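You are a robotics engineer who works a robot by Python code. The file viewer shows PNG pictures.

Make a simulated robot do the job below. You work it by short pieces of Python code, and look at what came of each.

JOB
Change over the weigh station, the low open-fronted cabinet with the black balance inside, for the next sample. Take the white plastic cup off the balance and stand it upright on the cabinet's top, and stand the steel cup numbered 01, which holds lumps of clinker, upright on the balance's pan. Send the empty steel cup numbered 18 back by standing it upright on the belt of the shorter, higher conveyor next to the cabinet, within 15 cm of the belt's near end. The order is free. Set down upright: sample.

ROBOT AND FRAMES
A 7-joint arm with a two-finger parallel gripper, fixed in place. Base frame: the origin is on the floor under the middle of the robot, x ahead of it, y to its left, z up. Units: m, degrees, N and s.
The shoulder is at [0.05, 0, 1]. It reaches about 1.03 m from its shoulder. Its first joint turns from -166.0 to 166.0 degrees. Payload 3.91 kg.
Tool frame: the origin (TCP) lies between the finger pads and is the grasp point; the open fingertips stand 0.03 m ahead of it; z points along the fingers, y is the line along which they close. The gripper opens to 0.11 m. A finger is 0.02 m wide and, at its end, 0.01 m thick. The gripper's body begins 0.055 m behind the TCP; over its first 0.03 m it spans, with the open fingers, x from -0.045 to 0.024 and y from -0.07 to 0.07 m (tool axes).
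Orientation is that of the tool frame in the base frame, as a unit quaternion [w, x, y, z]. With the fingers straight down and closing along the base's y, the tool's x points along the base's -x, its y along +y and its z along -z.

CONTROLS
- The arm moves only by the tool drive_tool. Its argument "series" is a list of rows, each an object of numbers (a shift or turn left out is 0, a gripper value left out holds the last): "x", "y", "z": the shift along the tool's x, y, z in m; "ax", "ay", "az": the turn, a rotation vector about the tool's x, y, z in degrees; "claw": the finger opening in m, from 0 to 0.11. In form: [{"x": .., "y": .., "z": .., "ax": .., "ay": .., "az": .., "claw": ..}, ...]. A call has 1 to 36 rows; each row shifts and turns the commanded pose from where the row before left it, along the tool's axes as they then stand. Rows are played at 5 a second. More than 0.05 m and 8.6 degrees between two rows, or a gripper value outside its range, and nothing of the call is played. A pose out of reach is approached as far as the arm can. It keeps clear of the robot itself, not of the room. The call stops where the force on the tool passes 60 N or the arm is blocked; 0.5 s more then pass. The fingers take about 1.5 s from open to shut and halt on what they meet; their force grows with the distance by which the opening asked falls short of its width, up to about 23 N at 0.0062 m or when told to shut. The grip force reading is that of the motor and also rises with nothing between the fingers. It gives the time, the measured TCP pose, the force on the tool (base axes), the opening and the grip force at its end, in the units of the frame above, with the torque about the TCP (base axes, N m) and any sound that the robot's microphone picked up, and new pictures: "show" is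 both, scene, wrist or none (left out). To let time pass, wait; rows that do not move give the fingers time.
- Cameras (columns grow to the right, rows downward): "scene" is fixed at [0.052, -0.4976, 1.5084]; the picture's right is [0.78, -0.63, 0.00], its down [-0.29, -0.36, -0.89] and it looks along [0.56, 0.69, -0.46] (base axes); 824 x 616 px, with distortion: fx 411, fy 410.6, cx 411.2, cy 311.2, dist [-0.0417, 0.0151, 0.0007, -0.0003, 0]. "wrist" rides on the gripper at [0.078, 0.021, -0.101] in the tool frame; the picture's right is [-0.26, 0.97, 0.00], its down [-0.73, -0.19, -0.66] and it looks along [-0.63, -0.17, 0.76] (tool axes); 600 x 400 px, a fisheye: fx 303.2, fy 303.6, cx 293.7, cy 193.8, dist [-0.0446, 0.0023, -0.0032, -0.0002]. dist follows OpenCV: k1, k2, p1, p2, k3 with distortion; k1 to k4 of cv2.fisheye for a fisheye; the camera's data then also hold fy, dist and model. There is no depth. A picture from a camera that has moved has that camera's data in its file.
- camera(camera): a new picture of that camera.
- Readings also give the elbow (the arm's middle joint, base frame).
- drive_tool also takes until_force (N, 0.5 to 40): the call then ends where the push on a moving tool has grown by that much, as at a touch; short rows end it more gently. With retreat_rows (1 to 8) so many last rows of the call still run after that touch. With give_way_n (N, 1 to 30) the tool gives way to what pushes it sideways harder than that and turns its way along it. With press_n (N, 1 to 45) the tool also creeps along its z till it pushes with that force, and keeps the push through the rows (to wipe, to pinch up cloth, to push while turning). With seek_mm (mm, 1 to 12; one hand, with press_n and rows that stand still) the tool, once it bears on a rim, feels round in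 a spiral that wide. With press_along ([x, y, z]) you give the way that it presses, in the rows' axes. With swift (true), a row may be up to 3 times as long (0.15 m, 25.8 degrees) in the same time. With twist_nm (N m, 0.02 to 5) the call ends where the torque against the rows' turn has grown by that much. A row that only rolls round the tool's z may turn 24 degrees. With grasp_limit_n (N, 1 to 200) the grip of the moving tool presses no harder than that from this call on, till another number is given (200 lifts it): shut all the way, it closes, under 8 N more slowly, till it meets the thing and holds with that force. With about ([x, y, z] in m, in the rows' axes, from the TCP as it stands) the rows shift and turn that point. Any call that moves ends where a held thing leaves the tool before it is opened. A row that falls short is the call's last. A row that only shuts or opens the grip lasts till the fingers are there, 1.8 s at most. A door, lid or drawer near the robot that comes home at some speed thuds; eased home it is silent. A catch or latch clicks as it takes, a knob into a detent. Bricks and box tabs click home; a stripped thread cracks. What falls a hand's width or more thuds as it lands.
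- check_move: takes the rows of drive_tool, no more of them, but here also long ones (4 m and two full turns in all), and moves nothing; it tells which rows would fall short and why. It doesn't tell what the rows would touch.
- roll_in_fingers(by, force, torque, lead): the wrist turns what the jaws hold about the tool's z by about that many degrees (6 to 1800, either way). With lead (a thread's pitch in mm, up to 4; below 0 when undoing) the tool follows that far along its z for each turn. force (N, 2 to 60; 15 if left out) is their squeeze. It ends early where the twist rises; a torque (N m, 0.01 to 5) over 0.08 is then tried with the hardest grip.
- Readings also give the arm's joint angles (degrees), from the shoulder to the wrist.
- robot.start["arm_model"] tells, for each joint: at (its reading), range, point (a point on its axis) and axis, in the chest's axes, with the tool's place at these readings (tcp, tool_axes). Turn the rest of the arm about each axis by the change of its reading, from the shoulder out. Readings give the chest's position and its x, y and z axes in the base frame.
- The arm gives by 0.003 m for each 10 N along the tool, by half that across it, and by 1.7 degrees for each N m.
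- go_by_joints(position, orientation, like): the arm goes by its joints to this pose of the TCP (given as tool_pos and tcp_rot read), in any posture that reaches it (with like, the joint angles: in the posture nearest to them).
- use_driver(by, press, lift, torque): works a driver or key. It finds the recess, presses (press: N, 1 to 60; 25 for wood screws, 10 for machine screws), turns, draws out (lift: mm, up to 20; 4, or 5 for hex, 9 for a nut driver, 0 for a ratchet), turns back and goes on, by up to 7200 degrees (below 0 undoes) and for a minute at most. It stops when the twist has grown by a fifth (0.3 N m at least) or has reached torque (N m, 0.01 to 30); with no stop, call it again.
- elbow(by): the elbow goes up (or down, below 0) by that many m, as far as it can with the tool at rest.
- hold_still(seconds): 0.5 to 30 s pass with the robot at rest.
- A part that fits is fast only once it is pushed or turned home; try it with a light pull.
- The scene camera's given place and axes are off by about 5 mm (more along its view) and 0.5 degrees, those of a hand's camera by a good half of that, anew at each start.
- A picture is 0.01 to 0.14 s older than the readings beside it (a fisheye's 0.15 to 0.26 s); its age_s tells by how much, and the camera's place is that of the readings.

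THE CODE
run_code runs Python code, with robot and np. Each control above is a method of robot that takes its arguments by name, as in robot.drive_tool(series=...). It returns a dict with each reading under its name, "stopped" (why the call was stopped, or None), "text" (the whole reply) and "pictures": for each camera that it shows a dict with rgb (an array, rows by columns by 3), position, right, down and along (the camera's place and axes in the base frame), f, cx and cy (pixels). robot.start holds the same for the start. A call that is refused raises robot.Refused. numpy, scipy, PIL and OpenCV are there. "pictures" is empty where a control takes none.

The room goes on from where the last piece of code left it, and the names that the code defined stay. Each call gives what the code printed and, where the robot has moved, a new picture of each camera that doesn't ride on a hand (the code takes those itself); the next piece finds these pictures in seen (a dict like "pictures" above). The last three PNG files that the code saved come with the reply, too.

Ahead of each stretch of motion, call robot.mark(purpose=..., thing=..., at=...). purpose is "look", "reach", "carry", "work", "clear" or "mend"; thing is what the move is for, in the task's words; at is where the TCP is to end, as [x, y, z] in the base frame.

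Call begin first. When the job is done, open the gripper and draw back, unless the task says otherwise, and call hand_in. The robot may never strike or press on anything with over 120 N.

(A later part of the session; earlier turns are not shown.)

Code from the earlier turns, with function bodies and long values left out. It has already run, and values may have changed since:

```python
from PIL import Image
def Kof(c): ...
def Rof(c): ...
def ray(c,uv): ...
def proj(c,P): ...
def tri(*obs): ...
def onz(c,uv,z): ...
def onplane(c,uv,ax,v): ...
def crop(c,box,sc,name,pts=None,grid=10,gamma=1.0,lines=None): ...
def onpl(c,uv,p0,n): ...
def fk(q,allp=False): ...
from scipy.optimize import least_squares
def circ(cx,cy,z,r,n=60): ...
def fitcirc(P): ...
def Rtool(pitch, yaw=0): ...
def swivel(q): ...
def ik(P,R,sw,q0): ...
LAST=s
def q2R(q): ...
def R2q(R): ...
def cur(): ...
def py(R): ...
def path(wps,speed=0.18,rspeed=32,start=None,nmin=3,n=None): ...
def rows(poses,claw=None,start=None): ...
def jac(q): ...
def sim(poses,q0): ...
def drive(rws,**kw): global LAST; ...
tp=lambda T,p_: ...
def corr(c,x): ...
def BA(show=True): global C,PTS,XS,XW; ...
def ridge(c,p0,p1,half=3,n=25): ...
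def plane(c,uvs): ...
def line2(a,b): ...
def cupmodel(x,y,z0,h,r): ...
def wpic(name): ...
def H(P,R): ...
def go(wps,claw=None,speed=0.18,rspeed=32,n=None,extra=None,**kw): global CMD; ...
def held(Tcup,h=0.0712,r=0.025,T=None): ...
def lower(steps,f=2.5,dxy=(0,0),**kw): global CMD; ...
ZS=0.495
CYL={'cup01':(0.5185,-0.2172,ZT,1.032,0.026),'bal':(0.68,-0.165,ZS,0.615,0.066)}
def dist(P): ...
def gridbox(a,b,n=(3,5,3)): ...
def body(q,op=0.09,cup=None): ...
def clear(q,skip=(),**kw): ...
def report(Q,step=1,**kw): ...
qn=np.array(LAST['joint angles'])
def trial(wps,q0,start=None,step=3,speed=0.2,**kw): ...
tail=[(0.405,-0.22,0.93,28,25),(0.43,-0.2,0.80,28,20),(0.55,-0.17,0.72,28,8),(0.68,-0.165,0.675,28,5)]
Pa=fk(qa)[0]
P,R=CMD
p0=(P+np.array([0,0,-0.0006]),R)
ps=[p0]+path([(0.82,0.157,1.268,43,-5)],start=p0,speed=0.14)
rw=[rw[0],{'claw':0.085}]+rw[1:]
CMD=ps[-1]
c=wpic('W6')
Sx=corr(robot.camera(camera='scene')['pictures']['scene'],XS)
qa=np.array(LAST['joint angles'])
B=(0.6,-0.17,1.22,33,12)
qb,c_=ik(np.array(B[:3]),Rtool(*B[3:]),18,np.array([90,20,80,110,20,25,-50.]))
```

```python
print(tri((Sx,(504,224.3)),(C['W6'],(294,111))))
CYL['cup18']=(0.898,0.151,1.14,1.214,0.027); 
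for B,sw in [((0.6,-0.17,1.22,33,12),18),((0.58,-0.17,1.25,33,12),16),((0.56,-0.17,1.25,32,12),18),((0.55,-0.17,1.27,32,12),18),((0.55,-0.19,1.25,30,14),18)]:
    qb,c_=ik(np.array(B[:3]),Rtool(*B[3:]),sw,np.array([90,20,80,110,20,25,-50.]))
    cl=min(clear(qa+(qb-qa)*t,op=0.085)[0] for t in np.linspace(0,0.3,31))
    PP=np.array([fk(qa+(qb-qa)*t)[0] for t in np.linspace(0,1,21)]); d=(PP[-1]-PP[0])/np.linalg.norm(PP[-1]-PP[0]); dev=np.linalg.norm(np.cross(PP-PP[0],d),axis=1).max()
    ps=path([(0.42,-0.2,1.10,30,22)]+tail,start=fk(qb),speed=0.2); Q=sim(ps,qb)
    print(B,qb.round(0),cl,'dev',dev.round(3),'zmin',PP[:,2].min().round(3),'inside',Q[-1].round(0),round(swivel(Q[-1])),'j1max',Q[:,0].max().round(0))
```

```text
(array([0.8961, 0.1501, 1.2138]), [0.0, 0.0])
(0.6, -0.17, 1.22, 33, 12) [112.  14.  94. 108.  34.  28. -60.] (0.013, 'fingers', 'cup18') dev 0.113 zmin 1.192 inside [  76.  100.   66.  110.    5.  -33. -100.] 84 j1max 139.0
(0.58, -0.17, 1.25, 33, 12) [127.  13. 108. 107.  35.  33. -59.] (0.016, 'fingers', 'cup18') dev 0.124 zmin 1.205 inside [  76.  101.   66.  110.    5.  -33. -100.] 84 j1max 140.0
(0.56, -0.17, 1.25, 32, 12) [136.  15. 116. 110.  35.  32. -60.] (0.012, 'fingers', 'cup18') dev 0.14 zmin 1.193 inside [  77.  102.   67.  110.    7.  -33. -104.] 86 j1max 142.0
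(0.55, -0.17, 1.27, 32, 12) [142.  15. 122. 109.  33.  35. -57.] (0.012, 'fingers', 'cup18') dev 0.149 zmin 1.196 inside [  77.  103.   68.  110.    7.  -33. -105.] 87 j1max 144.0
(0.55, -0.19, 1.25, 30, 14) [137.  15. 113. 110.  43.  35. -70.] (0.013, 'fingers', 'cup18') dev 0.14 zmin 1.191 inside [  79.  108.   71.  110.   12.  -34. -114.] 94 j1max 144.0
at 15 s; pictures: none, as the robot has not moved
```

```python
robot.mark(purpose='reach',thing='white plastic cup',at=[0.68,-0.165,0.675])
r=go([(0.745,0.07,1.265,40,0)],speed=0.2,claw=lambda n:list(np.linspace(0.085,0.1,n)))
qa=np.array(LAST['joint angles'])
B=(0.6,-0.17,1.23,33,12)
qb,c_=ik(np.array(B[:3]),Rtool(*B[3:]),18,np.array([90,20,80,110,20,25,-50.]))
QQ=np.array([qa+(qb-qa)*t for t in np.linspace(0,1,13)]); report(QQ,op=0.1)
if min(clear(q,op=0.1)[0][0] for q in QQ)>0.06:
    r=robot.go_by_joints(position=list(B[:3]),orientation=R2q(Rtool(*B[3:])),like=[float(a) for a in qb]); LAST=r; print(r['text']); CMD=(np.array(B[:3]),Rtool(*B[3:]))
    c=wpic('W7'); Image.fromarray(c['rgb']).rotate(180).resize((1200,800),Image.LANCZOS).save('w0.png')
```

```text
clock: 16.6
tool_pos: [0.7448, 0.0714, 1.2674]
tcp_rot: [0.426, 0.002, 0.905, 0.0]
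contact_force: [-0.1, -0.8, 0.1]
wrist_torque: [0.01, 0.0, 0.01]
opening: 0.1006
grip_force: 0.1
joint angles: [-24.7, 14.9, -21.7, 81.5, 1.1, 34.4, 5.8]
elbow: [0.1885, 0.0457, 1.3977]
joints allow a turn about the tool's z of: [200.0, -190.0]
chest position: [-0.0, 0.0007, 0.9997]
chest axes: [[1.0, -0.0002, -0.0001], [0.0002, 1.0, 0.0], [0.0001, 0.0, 1.0]]
cmd [0.745 0.07  1.265] [40.  0.] meas [39.6 -0.2] swivel -7 stopped None
[0.745 0.073 1.268] [40. -0.] [-25.  15. -22.  82.   1.  34.   6.] sw -7 [(0.106, 'fingers', 'cup18'), (0.186, 'hand', 'cup18')]
[0.746 0.042 1.241] [42.  1.] [-13.  15. -12.  84.   4.  34.   1.] sw -4 [(0.106, 'fingers', 'cup18'), (0.172, 'hand', 'cup18')]
[0.743 0.012 1.22 ] [44.  2.] [-2. 15. -2. 86.  6. 34. -5.] sw -1 [(0.121, 'fingers', 'cup18'), (0.173, 'hand', 'cup18')]
[ 0.737 -0.016  1.205] [45.  3.] [ 10.  15.   8.  88.   9.  33. -10.] sw 2 [(0.143, 'fingers', 'cup18'), (0.185, 'hand', 'cup18')]
[ 0.728 -0.042  1.194] [45.  4.] [ 21.  15.  17.  90.  12.  33. -15.] sw 5 [(0.167, 'fingers', 'cup18'), (0.2, 'fingers', 'roof')]
[ 0.716 -0.066  1.189] [44.  5.] [ 33.  15.  27.  92.  14.  32. -21.] sw 8 [(0.192, 'fingers', 'cup18'), (0.194, 'fingers', 'roof')]
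[ 0.703 -0.088  1.188] [43.  6.] [ 44.  15.  37.  94.  17.  32. -26.] sw 10 [(0.184, 'cam', 'cup01'), (0.192, 'fingers', 'roof')]
[ 0.688 -0.107  1.19 ] [42.  8.] [ 55.  14.  47.  96.  20.  31. -31.] sw 12 [(0.171, 'cam', 'cup01'), (0.194, 'fingers', 'roof')]
[ 0.672 -0.125  1.196] [40.  9.] [ 67.  14.  56.  98.  22.  31. -37.] sw 14 [(0.163, 'cam', 'cup01'), (0.187, 'wrist', 'big')]
[ 0.654 -0.139  1.203] [38. 10.] [ 78.  14.  66. 101.  25.  30. -42.] sw 16 [(0.16, 'cam', 'cup01'), (0.17, 'wrist', 'big')]
[ 0.636 -0.152  1.212] [36. 11.] [ 90.  14.  76. 103.  27.  30. -47.] sw 17 [(0.158, 'wrist', 'big'), (0.161, 'cam', 'cup01')]
[ 0.618 -0.162  1.221] [35. 11.] [101.  14.  86. 105.  30.  29. -52.] sw 18 [(0.151, 'wrist', 'big'), (0.162, 'fore', 'big')]
[ 0.6  -0.17  1.23] [33. 12.] [113.  14.  95. 107.  33.  29. -58.] sw 18 [(0.151, 'wrist', 'big'), (0.157, 'hand', 'big')]
clock: 22.4
tool_pos: [0.6002, -0.17, 1.2291]
tcp_rot: [0.476, -0.091, 0.873, 0.049]
contact_force: [0.4, 0.4, 0.3]
wrist_torque: [-0.01, -0.01, 0.0]
opening: 0.1006
grip_force: 0.1
joint angles: [112.2, 15.7, 96.3, 107.0, 29.1, 28.0, -55.0]
elbow: [0.0469, -0.115, 1.4049]
chest position: [-0.0, 0.0007, 0.9997]
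chest axes: [[1.0, -0.0002, -0.0001], [0.0002, 1.0, 0.0], [0.0001, 0.0, 1.0]]
at 22 s; pictures: scene, w0.png
```

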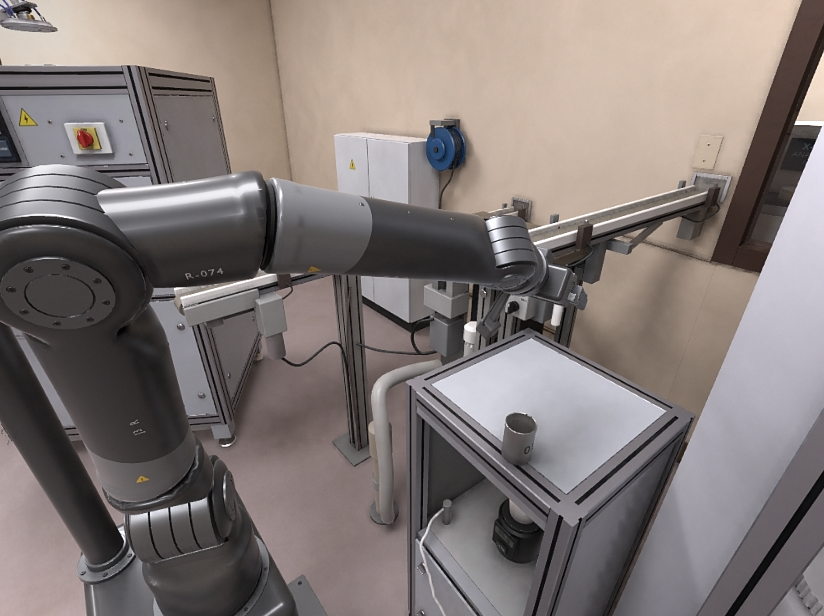

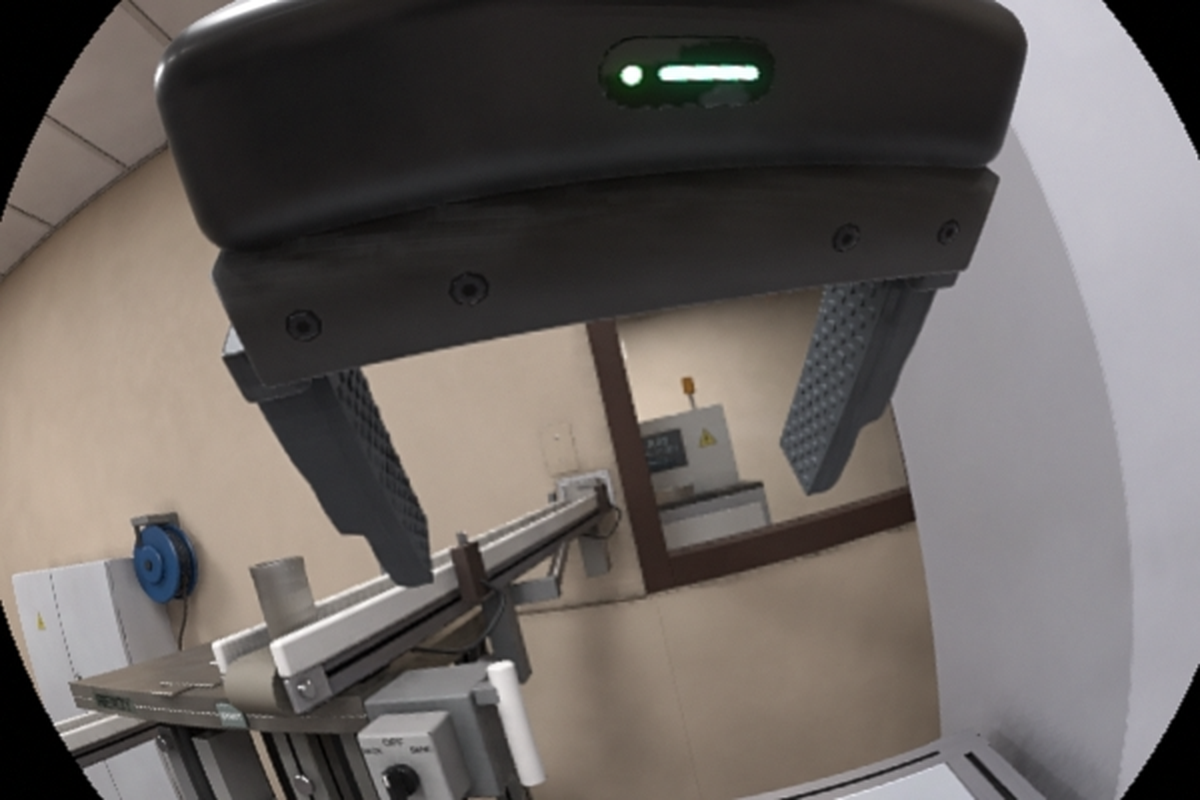

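```python
L=[np.array([[0.052,-0.4976,z] for z in np.linspace(0,1.5,16)]),np.array([[0.0,-0.6,z] for z in np.linspace(0,1.5,16)]),np.array([[0.25,-0.48,z] for z in np.linspace(0,1.5,16)])]
print(proj(C['W0'],L[0]).round(0))
crop(C['W0'],(0,0,300,300),4,'w0.png',lines=L,grid=50,gamma=0.7)
qn=np.array(LAST['joint angles'])
wps=[(0.42,-0.2,1.11,30,21),(0.395,-0.215,0.95,28,24),(0.41,-0.205,0.82,28,20),(0.46,-0.18,0.75,28,12),(0.55,-0.17,0.715,28,8),(0.68,-0.165,0.675,28,5)]
Q=trial(wps,qn,start=CMD,step=2,op=0.1)
print(np.array([fk(q,True)[2][3] for q in Q[::2]]))
```

```text
[[ 149.   -7.]
 [ 140.   -5.]
 [ 131.   -2.]
 [ 120.    1.]
 [ 107.    5.]
 [  93.    9.]
 [  77.   15.]
 [  59.   22.]
 [  39.   31.]
 [  17.   42.]
 [  -7.   57.]
 [ -33.   76.]
 [ -60.  100.]
 [ -84.  128.]
 [-104.  162.]
 [-115.  199.]]
[ 0.588 -0.172  1.227] [33. 13.] [117.  17. 100. 109.  29.  28. -56.] sw 22 [(0.15, 'wrist', 'big'), (0.154, 'hand', 'big')]
[ 0.514 -0.182  1.198] [32. 16.] [132.  27. 114. 119.  24.  27. -60.] sw 32 [(0.141, 'hand', 'big'), (0.142, 'fingers', 'cup01')]
[ 0.447 -0.193  1.152] [31. 19.] [138.  37. 115. 129.  20.  27. -66.] sw 43 [(0.097, 'fingers', 'cup01'), (0.146, 'hand', 'big')]
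[ 0.415 -0.202  1.095] [30. 21.] [137.  44. 109. 135.  17.  24. -73.] sw 50 [(0.059, 'fingers', 'cup01'), (0.113, 'fingers', 'roof')]
[ 0.4   -0.212  1.017] [28. 23.] [132.  52.  96. 140.  12.  18. -81.] sw 56 [(0.047, 'fingers', 'roof'), (0.05, 'fingers', 'cup01')]
[ 0.395 -0.215  0.933] [28. 24.] [125.  60.  83. 142.   6.  11. -88.] sw 60 [(0.029, 'fingers', 'roof'), (0.058, 'fingers', 'wallR')]
[ 0.404 -0.209  0.852] [28. 22.] [119.  69.  71. 143.   1.   0. -93.] sw 63 [(0.059, 'fingers', 'wallR'), (0.06, 'fingers', 'roof')]
[ 0.43  -0.193  0.78 ] [28. 16.] [111.  80.  62. 142.  -2. -15. -97.] sw 68 [(0.064, 'fingers', 'wallR'), (0.069, 'hand', 'wallR')]
[ 0.49  -0.175  0.735] [28. 10.] [100.  89.  60. 137.  -2. -28. -97.] sw 75 [(0.063, 'hand', 'wallR'), (0.069, 'fingers', 'wallR')]
[ 0.568 -0.169  0.709] [28.  7.] [ 89.  93.  61. 127.  -0. -33. -96.] sw 78 [(0.06, 'hand', 'wallR'), (0.067, 'wrist', 'roof')]
[ 0.643 -0.166  0.685] [28.  6.] [ 79.  97.  63. 116.   1. -34. -95.] sw 80 [(0.047, 'fingers', 'bal'), (0.053, 'fore', 'wallR')]
[ 0.68  -0.165  0.675] [28.  5.] [ 75.  98.  64. 110.   2. -33. -95.] sw 81 [(0.034, 'fore', 'wallR'), (0.037, 'fingers', 'bal')]
n 23 max dq [9. 6. 8. 6. 3. 9. 4.]
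[[ 0.033  -0.1205  1.4037]
 [-0.0414 -0.1544  1.3815]
 [-0.1054 -0.185   1.3454]
 [-0.1332 -0.2196  1.3097]
 [-0.1403 -0.2718  1.2598]
 [-0.1313 -0.3217  1.203 ]
 [-0.1077 -0.3657  1.1375]
 [-0.0663 -0.4007  1.0578]
 [ 0.0094 -0.4191  0.9903]
 [ 0.0912 -0.4169  0.9568]
 [ 0.1606 -0.4009  0.9332]
 [ 0.1924 -0.3893  0.9251]]
at 22 s; pictures: w0.png
```

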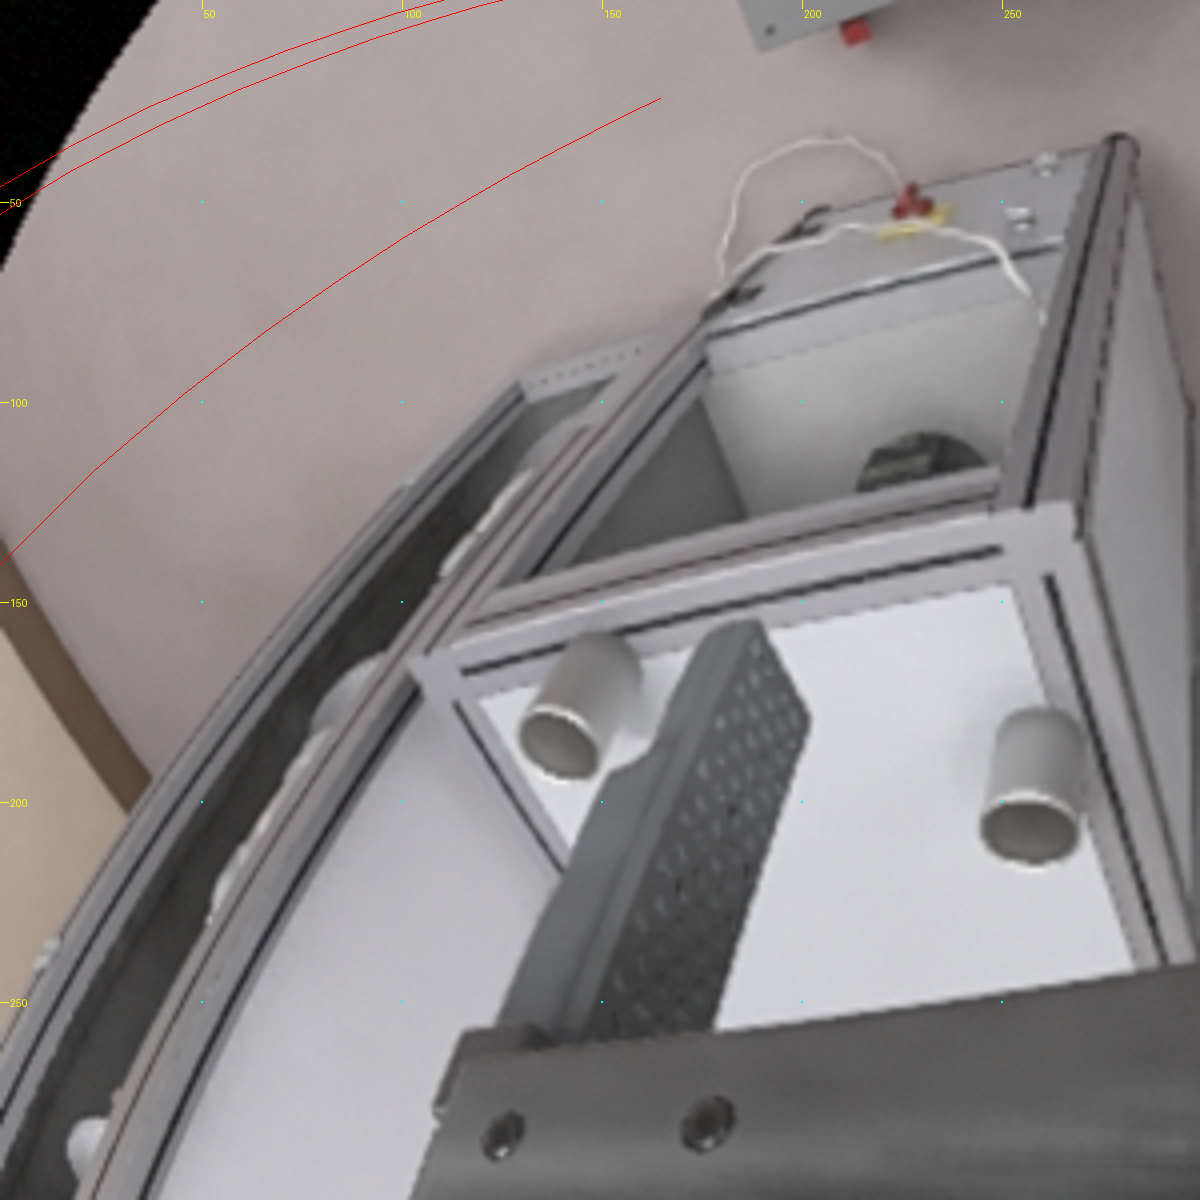

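```python
wps=[(0.425,-0.21,1.11,30,20),(0.398,-0.228,0.95,28,23),(0.412,-0.215,0.82,28,19),(0.47,-0.18,0.745,28,11)]
Q=trial(wps,qn,start=CMD,step=2,op=0.1,speed=0.18)
ck=robot.check_move(series=rows(path(wps,start=CMD,speed=0.18),start=CMD))['text']; print(ck)
if ck.startswith('every row'):
    r=go(wps,speed=0.18)
    print(clear(np.array(r['joint angles']),op=0.1))
    c=wpic('W8'); crop(c,(0,0,600,300),3,'w0.png',grid=20,gamma=0.7,lines=[circ(.682,-.1646,.607,.051),circ(.682,-.1646,.607,.032),circ(.682,-.1646,ZS,.059)])
```

```text
[ 0.589 -0.172  1.227] [33. 12.] [116.  17. 100. 108.  29.  28. -56.] sw 21 [(0.149, 'wrist', 'big'), (0.154, 'hand', 'big')]
[ 0.523 -0.185  1.201] [32. 15.] [130.  26. 112. 118.  25.  27. -60.] sw 31 [(0.137, 'hand', 'big'), (0.145, 'fingers', 'cup01')]
[ 0.461 -0.199  1.16 ] [31. 18.] [137.  35. 114. 126.  21.  27. -65.] sw 41 [(0.104, 'fingers', 'cup01'), (0.137, 'hand', 'big')]
[ 0.425 -0.21   1.111] [30. 20.] [137.  42. 109. 133.  18.  25. -71.] sw 48 [(0.067, 'fingers', 'cup01'), (0.127, 'fingers', 'roof')]
[ 0.408 -0.22   1.046] [29. 22.] [133.  49. 100. 137.  15.  20. -78.] sw 54 [(0.048, 'fingers', 'cup01'), (0.067, 'fingers', 'roof')]
[ 0.398 -0.228  0.969] [28. 23.] [128.  57.  88. 140.   9.  15. -85.] sw 59 [(0.026, 'fingers', 'roof'), (0.045, 'fingers', 'wallR')]
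[ 0.401 -0.225  0.895] [28. 22.] [122.  64.  77. 141.   4.   7. -91.] sw 61 [(0.027, 'fingers', 'roof'), (0.045, 'fingers', 'wallR')]
[ 0.411 -0.216  0.825] [28. 19.] [117.  73.  67. 142.   0.  -4. -95.] sw 65 [(0.048, 'fingers', 'wallR'), (0.069, 'hand', 'roof')]
[ 0.444 -0.195  0.769] [28. 14.] [109.  82.  61. 141.  -2. -17. -97.] sw 70 [(0.057, 'fingers', 'wallR'), (0.059, 'hand', 'wallR')]
[ 0.47  -0.18   0.745] [28. 11.] [103.  87.  60. 139.  -3. -26. -97.] sw 74 [(0.061, 'hand', 'wallR'), (0.067, 'fingers', 'wallR')]
n 19 max dq [8. 5. 7. 5. 3. 8. 4.]
every row is in reach
clock: 26.8
tool_pos: [0.4704, -0.1799, 0.7441]
tcp_rot: [0.513, -0.082, 0.853, 0.049]
contact_force: [-0.2, 1.0, -0.4]
wrist_torque: [0.01, -0.01, -0.01]
opening: 0.1006
grip_force: 0.1
joint angles: [103.3, 86.9, 59.7, 139.1, -2.5, -26.2, -97.3]
elbow: [-0.0148, -0.4184, 1.0029]
joints allow a turn about the tool's z of: [330.0, -220.0]
chest position: [-0.0001, 0.0007, 0.9997]
chest axes: [[1.0, -0.0002, 0.0], [0.0002, 1.0, 0.0], [0.0, 0.0, 1.0]]
cmd [ 0.47  -0.18   0.745] [28. 11.] meas [28. 11.] swivel 74 stopped None
[(0.062, 'hand', 'wallR'), (0.068, 'fingers', 'wallR')]
at 27 s; pictures: scene, w0.png
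```

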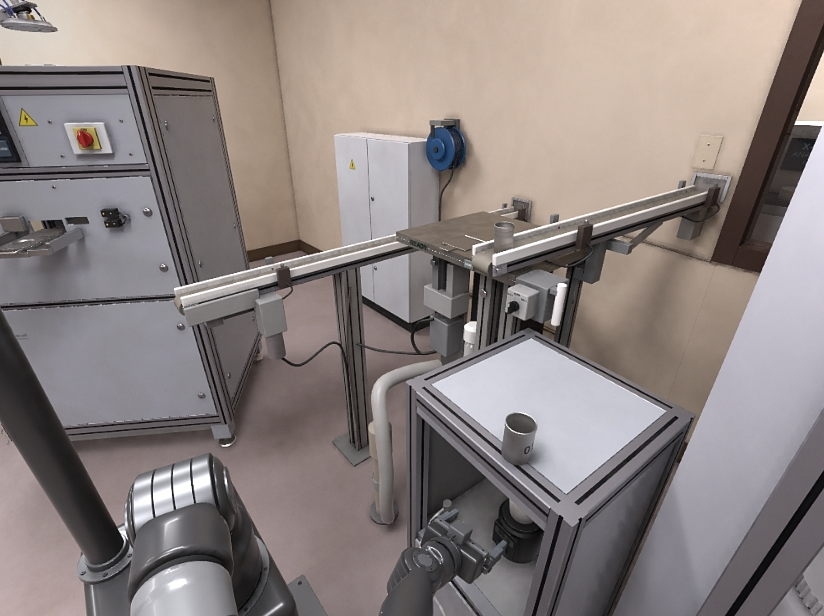

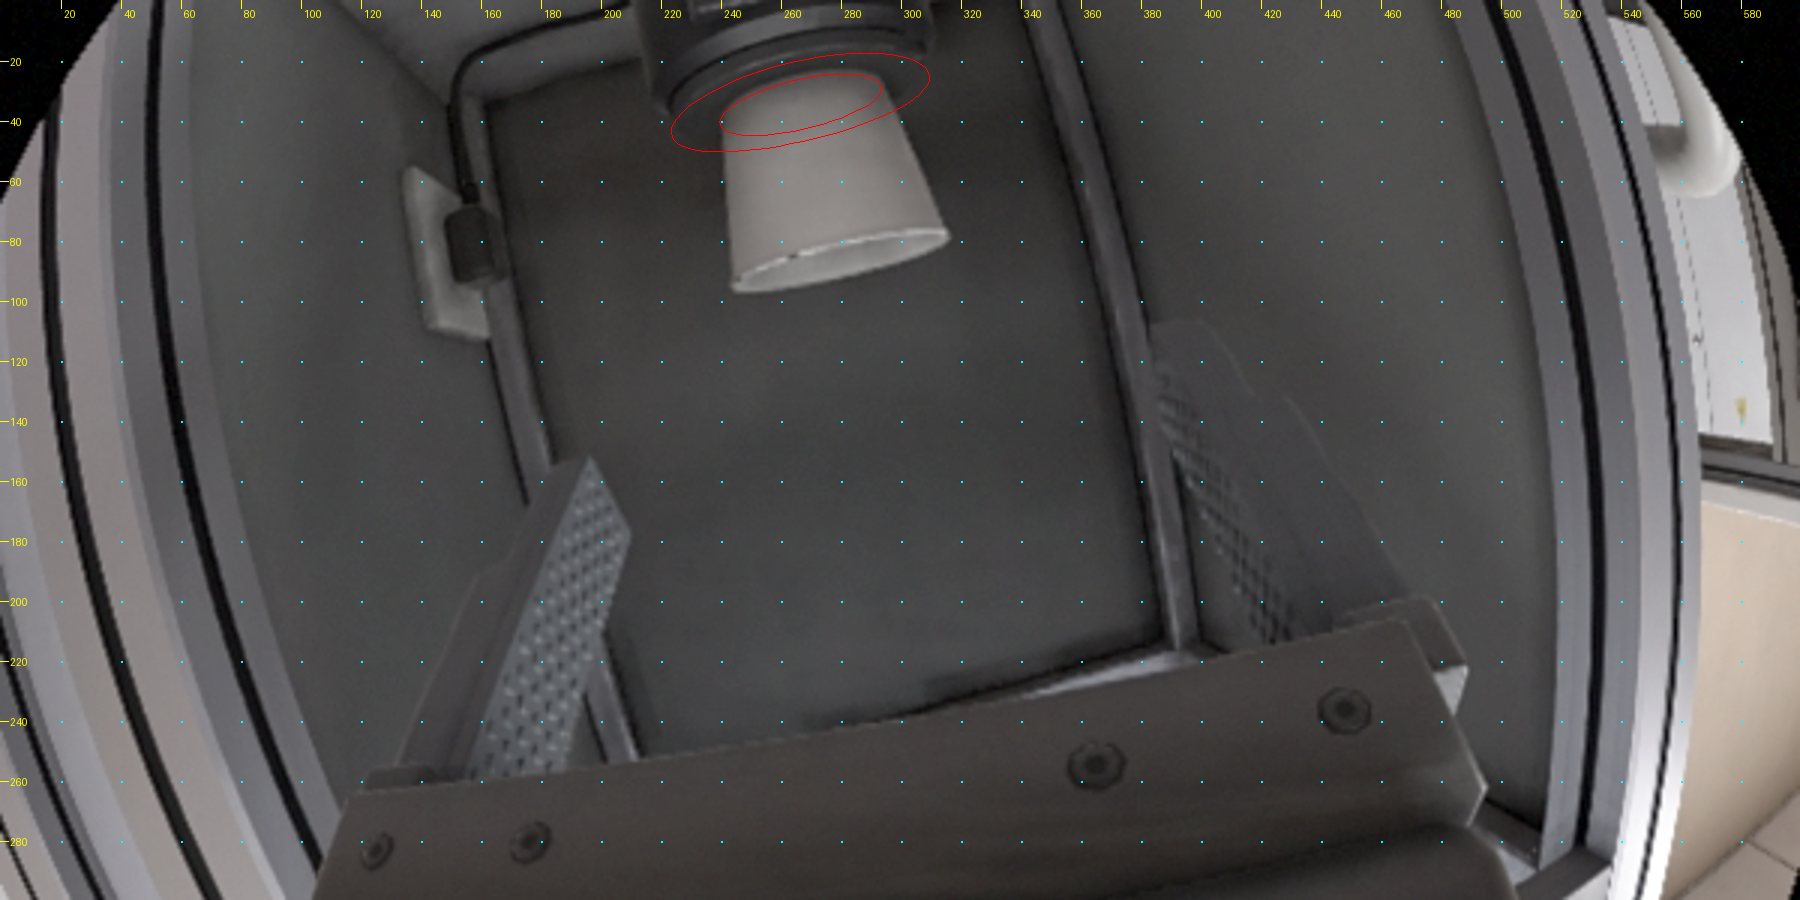

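```python
def fit_rings(obs,x0):
    # obs: list of (cam, uv, ring index); x = cx,cy,(z,r)*
    def f(x):
        o=[]
        for c_,uv,i in obs:
            pr=proj(c_,circ(x[0],x[1],x[2+2*i],x[3+2*i],720)); o.append(np.linalg.norm(pr-uv,axis=1).min())
        return np.array(o)
    r=least_squares(f,x0,diff_step=1e-4,x_scale=0.002); return r.x,r.fun.round(1)
obs=[(C['S'],uv,0) for uv in [(509.5,512),(513,518),(519,522.5),(525,523.7),(532,522)]]
obs+=[(c,uv,0) for uv in [(240,40),(246,33),(260,26.5),(277,23.2),(290,24.5),(293,28)]]
obs+=[(c,uv,1) for uv in [(243,95),(316,78.5),(280,80),(262,85.5),(300,76.5),(280,92),(262,96),(300,86)]]
x,e=fit_rings(obs,[.682,-.1646,.607,.031,.67,.041]); print(x,e); WC=x
crop(c,(200,0,340,110),10,'w0.png',gamma=0.7,lines=[circ(x[0],x[1],x[2],x[3]),circ(x[0],x[1],x[4],x[5])])
crop(c,(200,0,340,110),10,'w1.png',gamma=0.5)
```

```text
[ 0.6841 -0.1639  0.605   0.0317  0.6728  0.0428] [0.2 0.1 0.  0.2 0.2 0.2 0.3 0.1 0.2 0.1 0.3 0.1 0.3 0.5 0.1 0.6 0.6 1.
 0.1]
at 27 s; pictures: w0.png, w1.png
```

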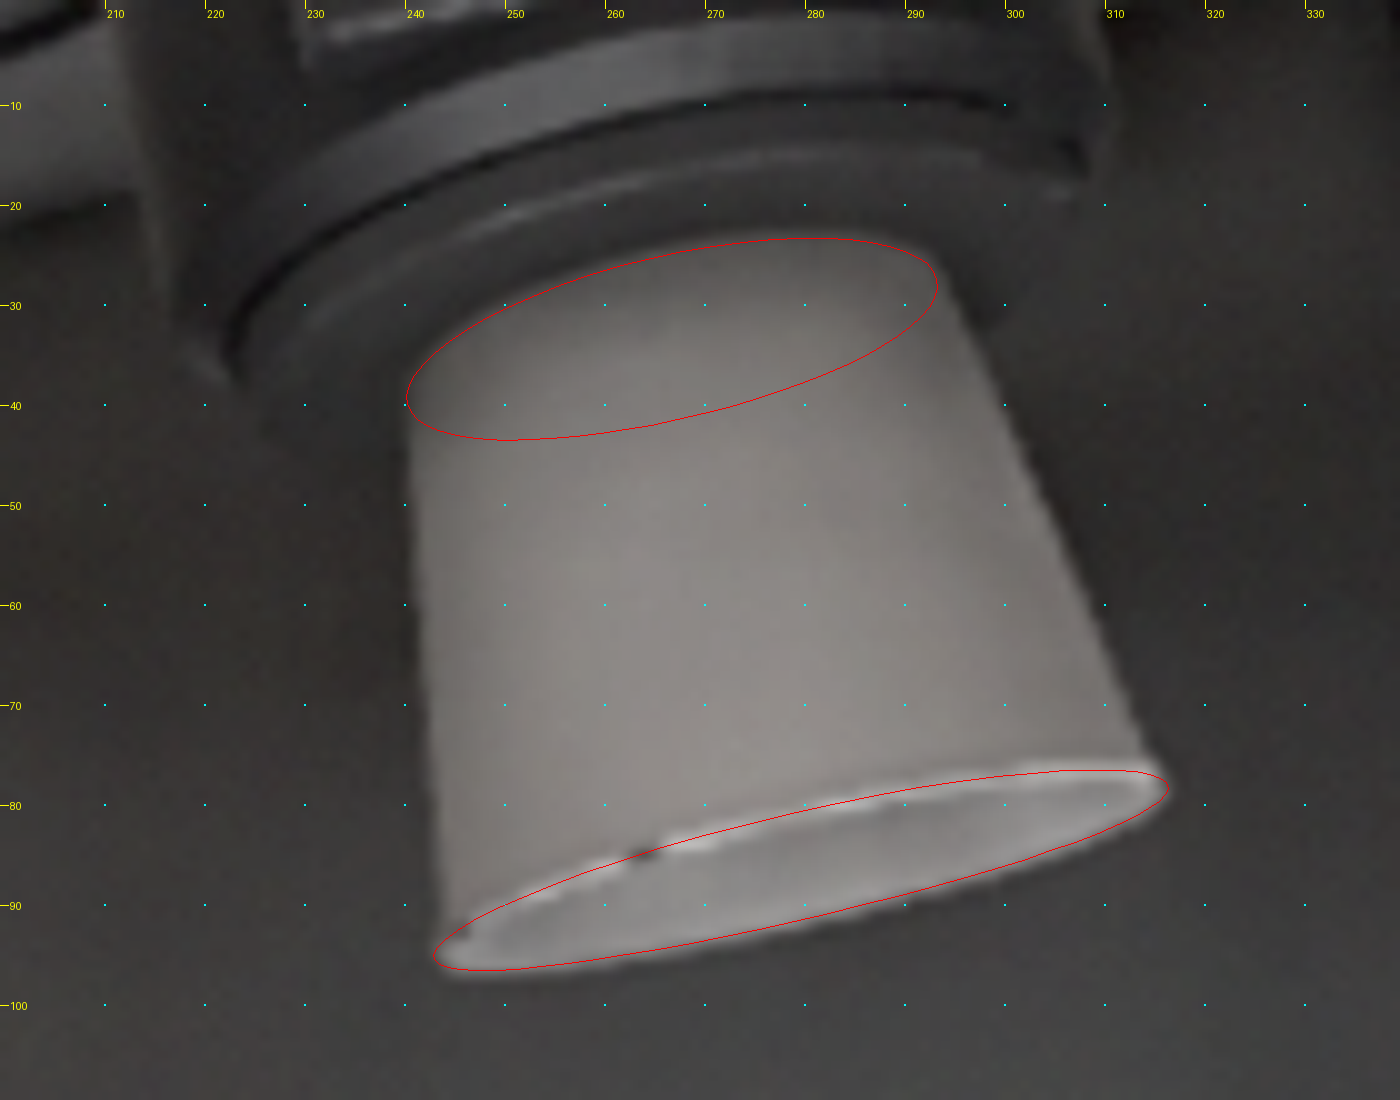

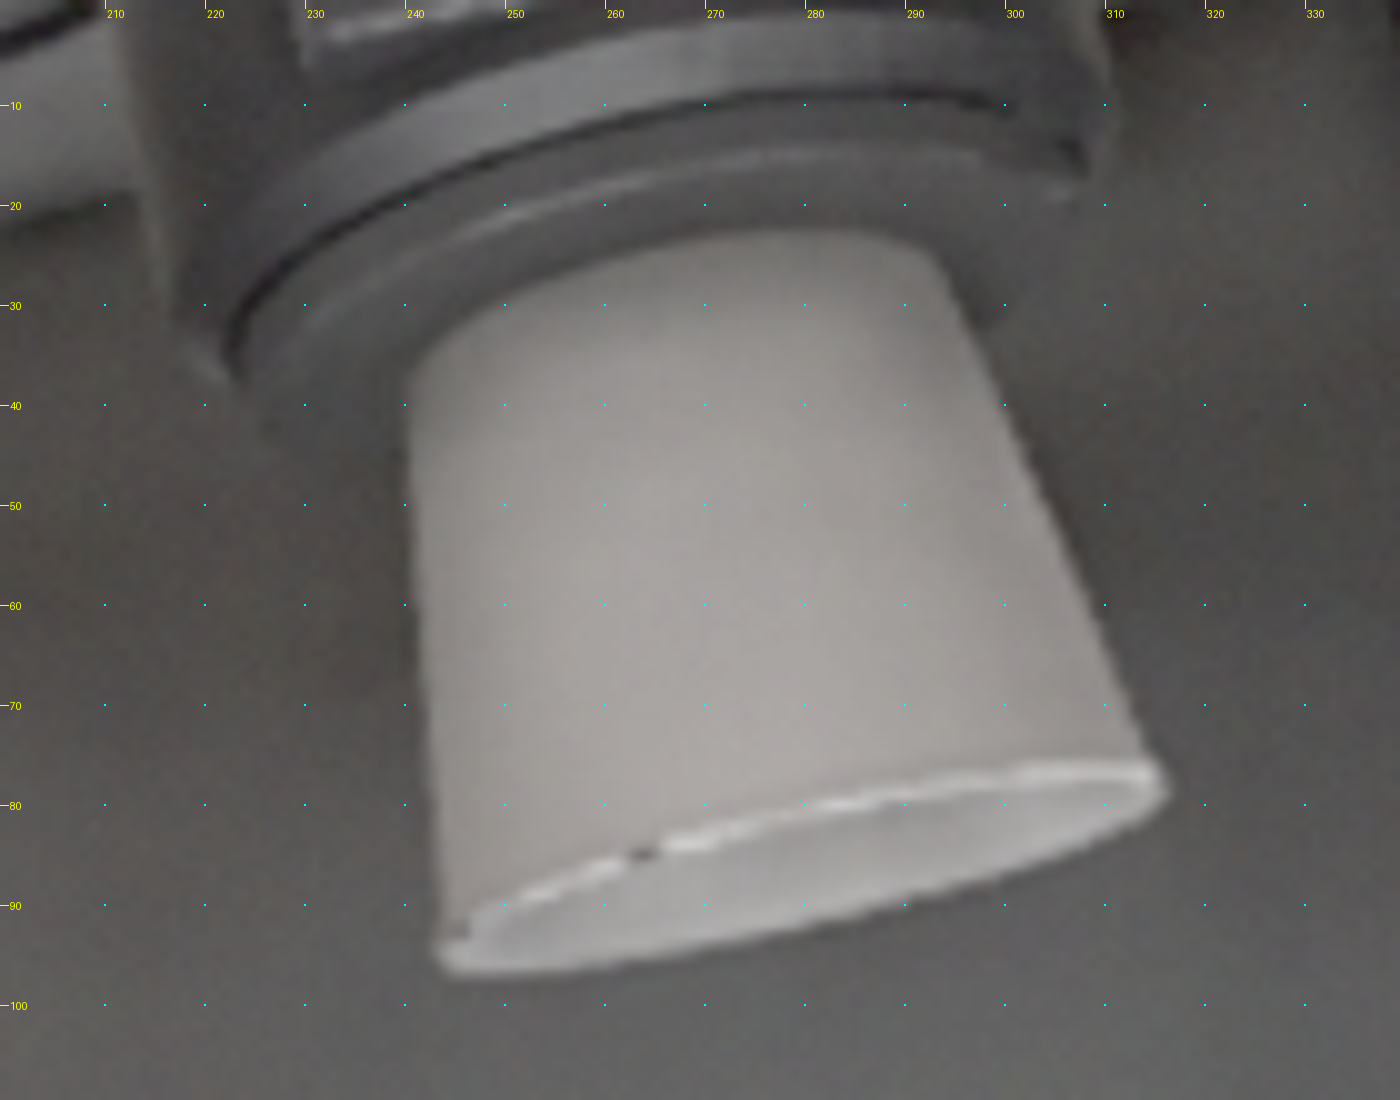

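```python
CYL['bal']=(0.683,-0.164,ZS,0.607,0.066)
Rg=Rtool(30,3); G=np.array([0.684,-0.164,0.653])-0.008*Rg[:,2]; print(G)
wps=[(0.585,-0.169,0.685,29.5,4.5),(*G,30,3)]
Q=trial(wps,np.array(LAST['joint angles']),start=CMD,step=2,op=0.11,speed=0.12)
if min(clear(q,op=0.11)[0][0] for q in Q)>0.02:
    r=go(wps,speed=0.12,claw=0.11)
    c=wpic('W9'); x=WC
    crop(c,(100,0,500,280),4,'w0.png',grid=20,gamma=0.7,lines=[circ(x[0],x[1],x[2],x[3]),circ(x[0],x[1],x[4],x[5])])
```

```text
[ 0.6771 -0.1644  0.657 ]
[ 0.489 -0.178  0.733] [28. 10.] [100.  89.  60. 137.  -2. -29. -97.] sw 75 [(0.061, 'hand', 'wallR'), (0.062, 'fingers', 'wallR')]
[ 0.528 -0.174  0.711] [29.  7.] [ 94.  92.  60. 132.  -1. -34. -96.] sw 78 [(0.061, 'hand', 'wallR'), (0.064, 'fingers', 'wallR')]
[ 0.57  -0.17   0.691] [29.  5.] [ 88.  95.  60. 126.   0. -36. -96.] sw 79 [(0.064, 'hand', 'wallR'), (0.072, 'fingers', 'wallR')]
[ 0.612 -0.167  0.675] [30.  4.] [ 82.  97.  62. 120.   1. -37. -96.] sw 80 [(0.045, 'fingers', 'bal'), (0.065, 'wrist', 'roof')]
[ 0.655 -0.165  0.662] [30.  3.] [ 77.  98.  63. 113.   3. -36. -95.] sw 81 [(0.032, 'fingers', 'bal'), (0.049, 'fore', 'wallR')]
[ 0.677 -0.164  0.657] [30.  3.] [ 74.  99.  63. 109.   4. -35. -95.] sw 81 [(0.026, 'fingers', 'bal'), (0.037, 'fore', 'wallR')]
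n 12 max dq [3. 2. 1. 3. 1. 3. 0.]
clock: 29.5
tool_pos: [0.6773, -0.1647, 0.6577]
tcp_rot: [0.5, -0.023, 0.866, 0.015]
contact_force: [0.0, 0.4, 0.7]
wrist_torque: [-0.02, 0.0, -0.02]
opening: 0.1101
grip_force: 0.0
joint angles: [74.2, 99.0, 63.6, 109.4, 4.0, -34.7, -95.4]
elbow: [0.1952, -0.3871, 0.9158]
joints allow a turn about the tool's z of: [300.0, -260.0]
chest position: [-0.0, 0.0007, 0.9997]
chest axes: [[1.0, -0.0002, -0.0001], [0.0002, 1.0, 0.0], [0.0001, 0.0, 1.0]]
cmd [ 0.6771 -0.1644  0.657 ] [30.  3.] meas [30.   3.1] swivel 81 stopped None
at 30 s; pictures: scene, w0.png
```

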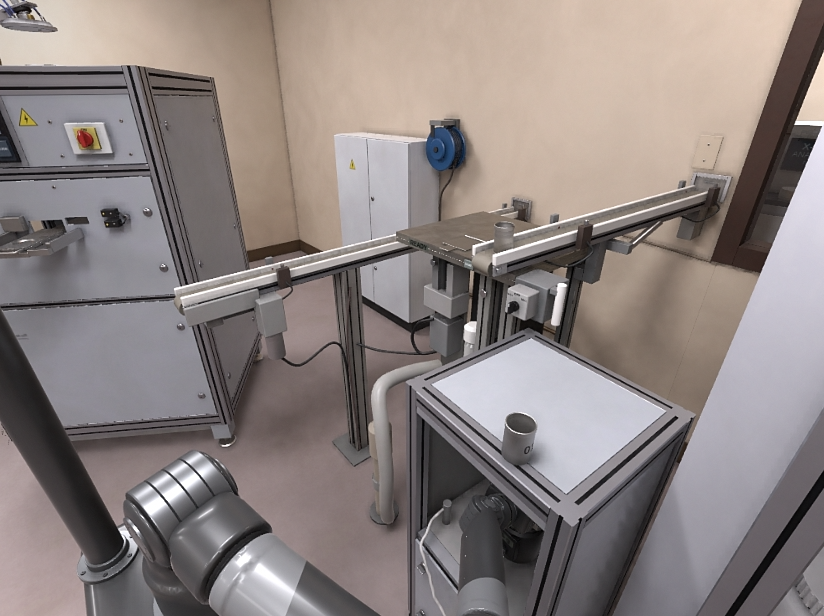

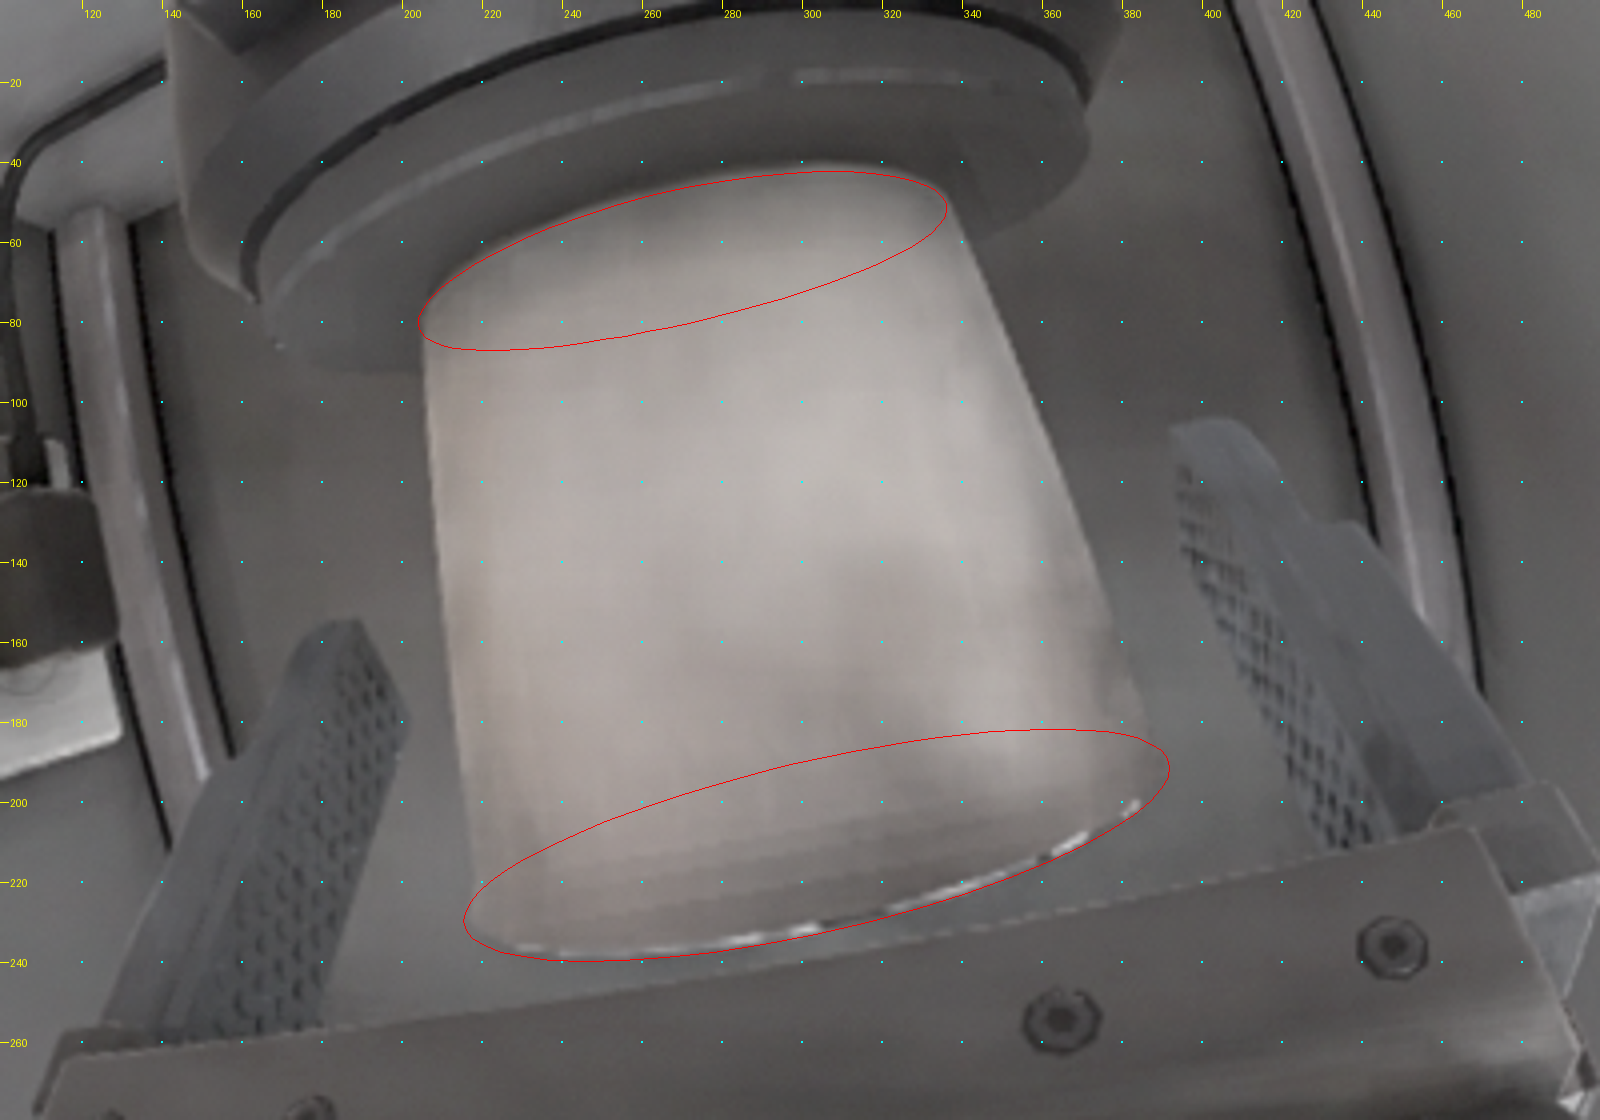

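```python
obs=[(C['S'],uv,0) for uv in [(503,517),(509,524.5),(517,529.5),(525,531),(533,530.5),(539,528.5)]]
obs+=[(C['W9'],uv,0) for uv in [(165,79),(180,63),(210,42),(240,30.5),(280,20),(320,18),(345,20),(371,37),(360,52),(185,92)]]
obs+=[(C['W8'],uv,0) for uv in [(232,30.5),(251,21),(263,17.7),(280,14.7),(296,15),(307,19)]]
print(fit_rings(obs,[.683,-.164,.605,.05]))
r=drive([{'claw':0.0}],grasp_limit_n=9)
c=wpic('W10'); x=WC
crop(c,(100,0,500,280),3,'w0.png',grid=20,gamma=0.7,lines=[circ(x[0],x[1],x[2],x[3]),circ(x[0],x[1],x[4],x[5])])
```

```text
(array([ 0.685 , -0.1639,  0.602 ,  0.0496]), array([0.9, 0.5, 0.3, 0.3, 0.2, 0.7, 0.5, 2.2, 0.2, 0.5, 1. , 0.1, 0.3,
       0.7, 0.6, 0.5, 0.1, 0.2, 0.1, 0.3, 0.4, 1. ]))
clock: 31.5
tool_pos: [0.6766, -0.1648, 0.6577]
tcp_rot: [0.5, -0.023, 0.865, 0.016]
contact_force: [0.7, 0.1, -0.3]
mean force: [0.06, 0.06, 0.18]
wrist_torque: [0.03, 0.02, 0.0]
opening: 0.0827
grip_force: 8.3
joint angles: [74.2, 98.9, 63.6, 109.4, 4.1, -34.7, -95.3]
elbow: [0.1959, -0.3871, 0.9201]
joints allow a turn about the tool's z of: [300.0, -260.0]
chest position: [-0.0, 0.0007, 0.9997]
chest axes: [[1.0, -0.0002, -0.0001], [0.0002, 1.0, 0.0], [0.0001, 0.0, 1.0]]
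at 32 s; pictures: scene, w0.png
```

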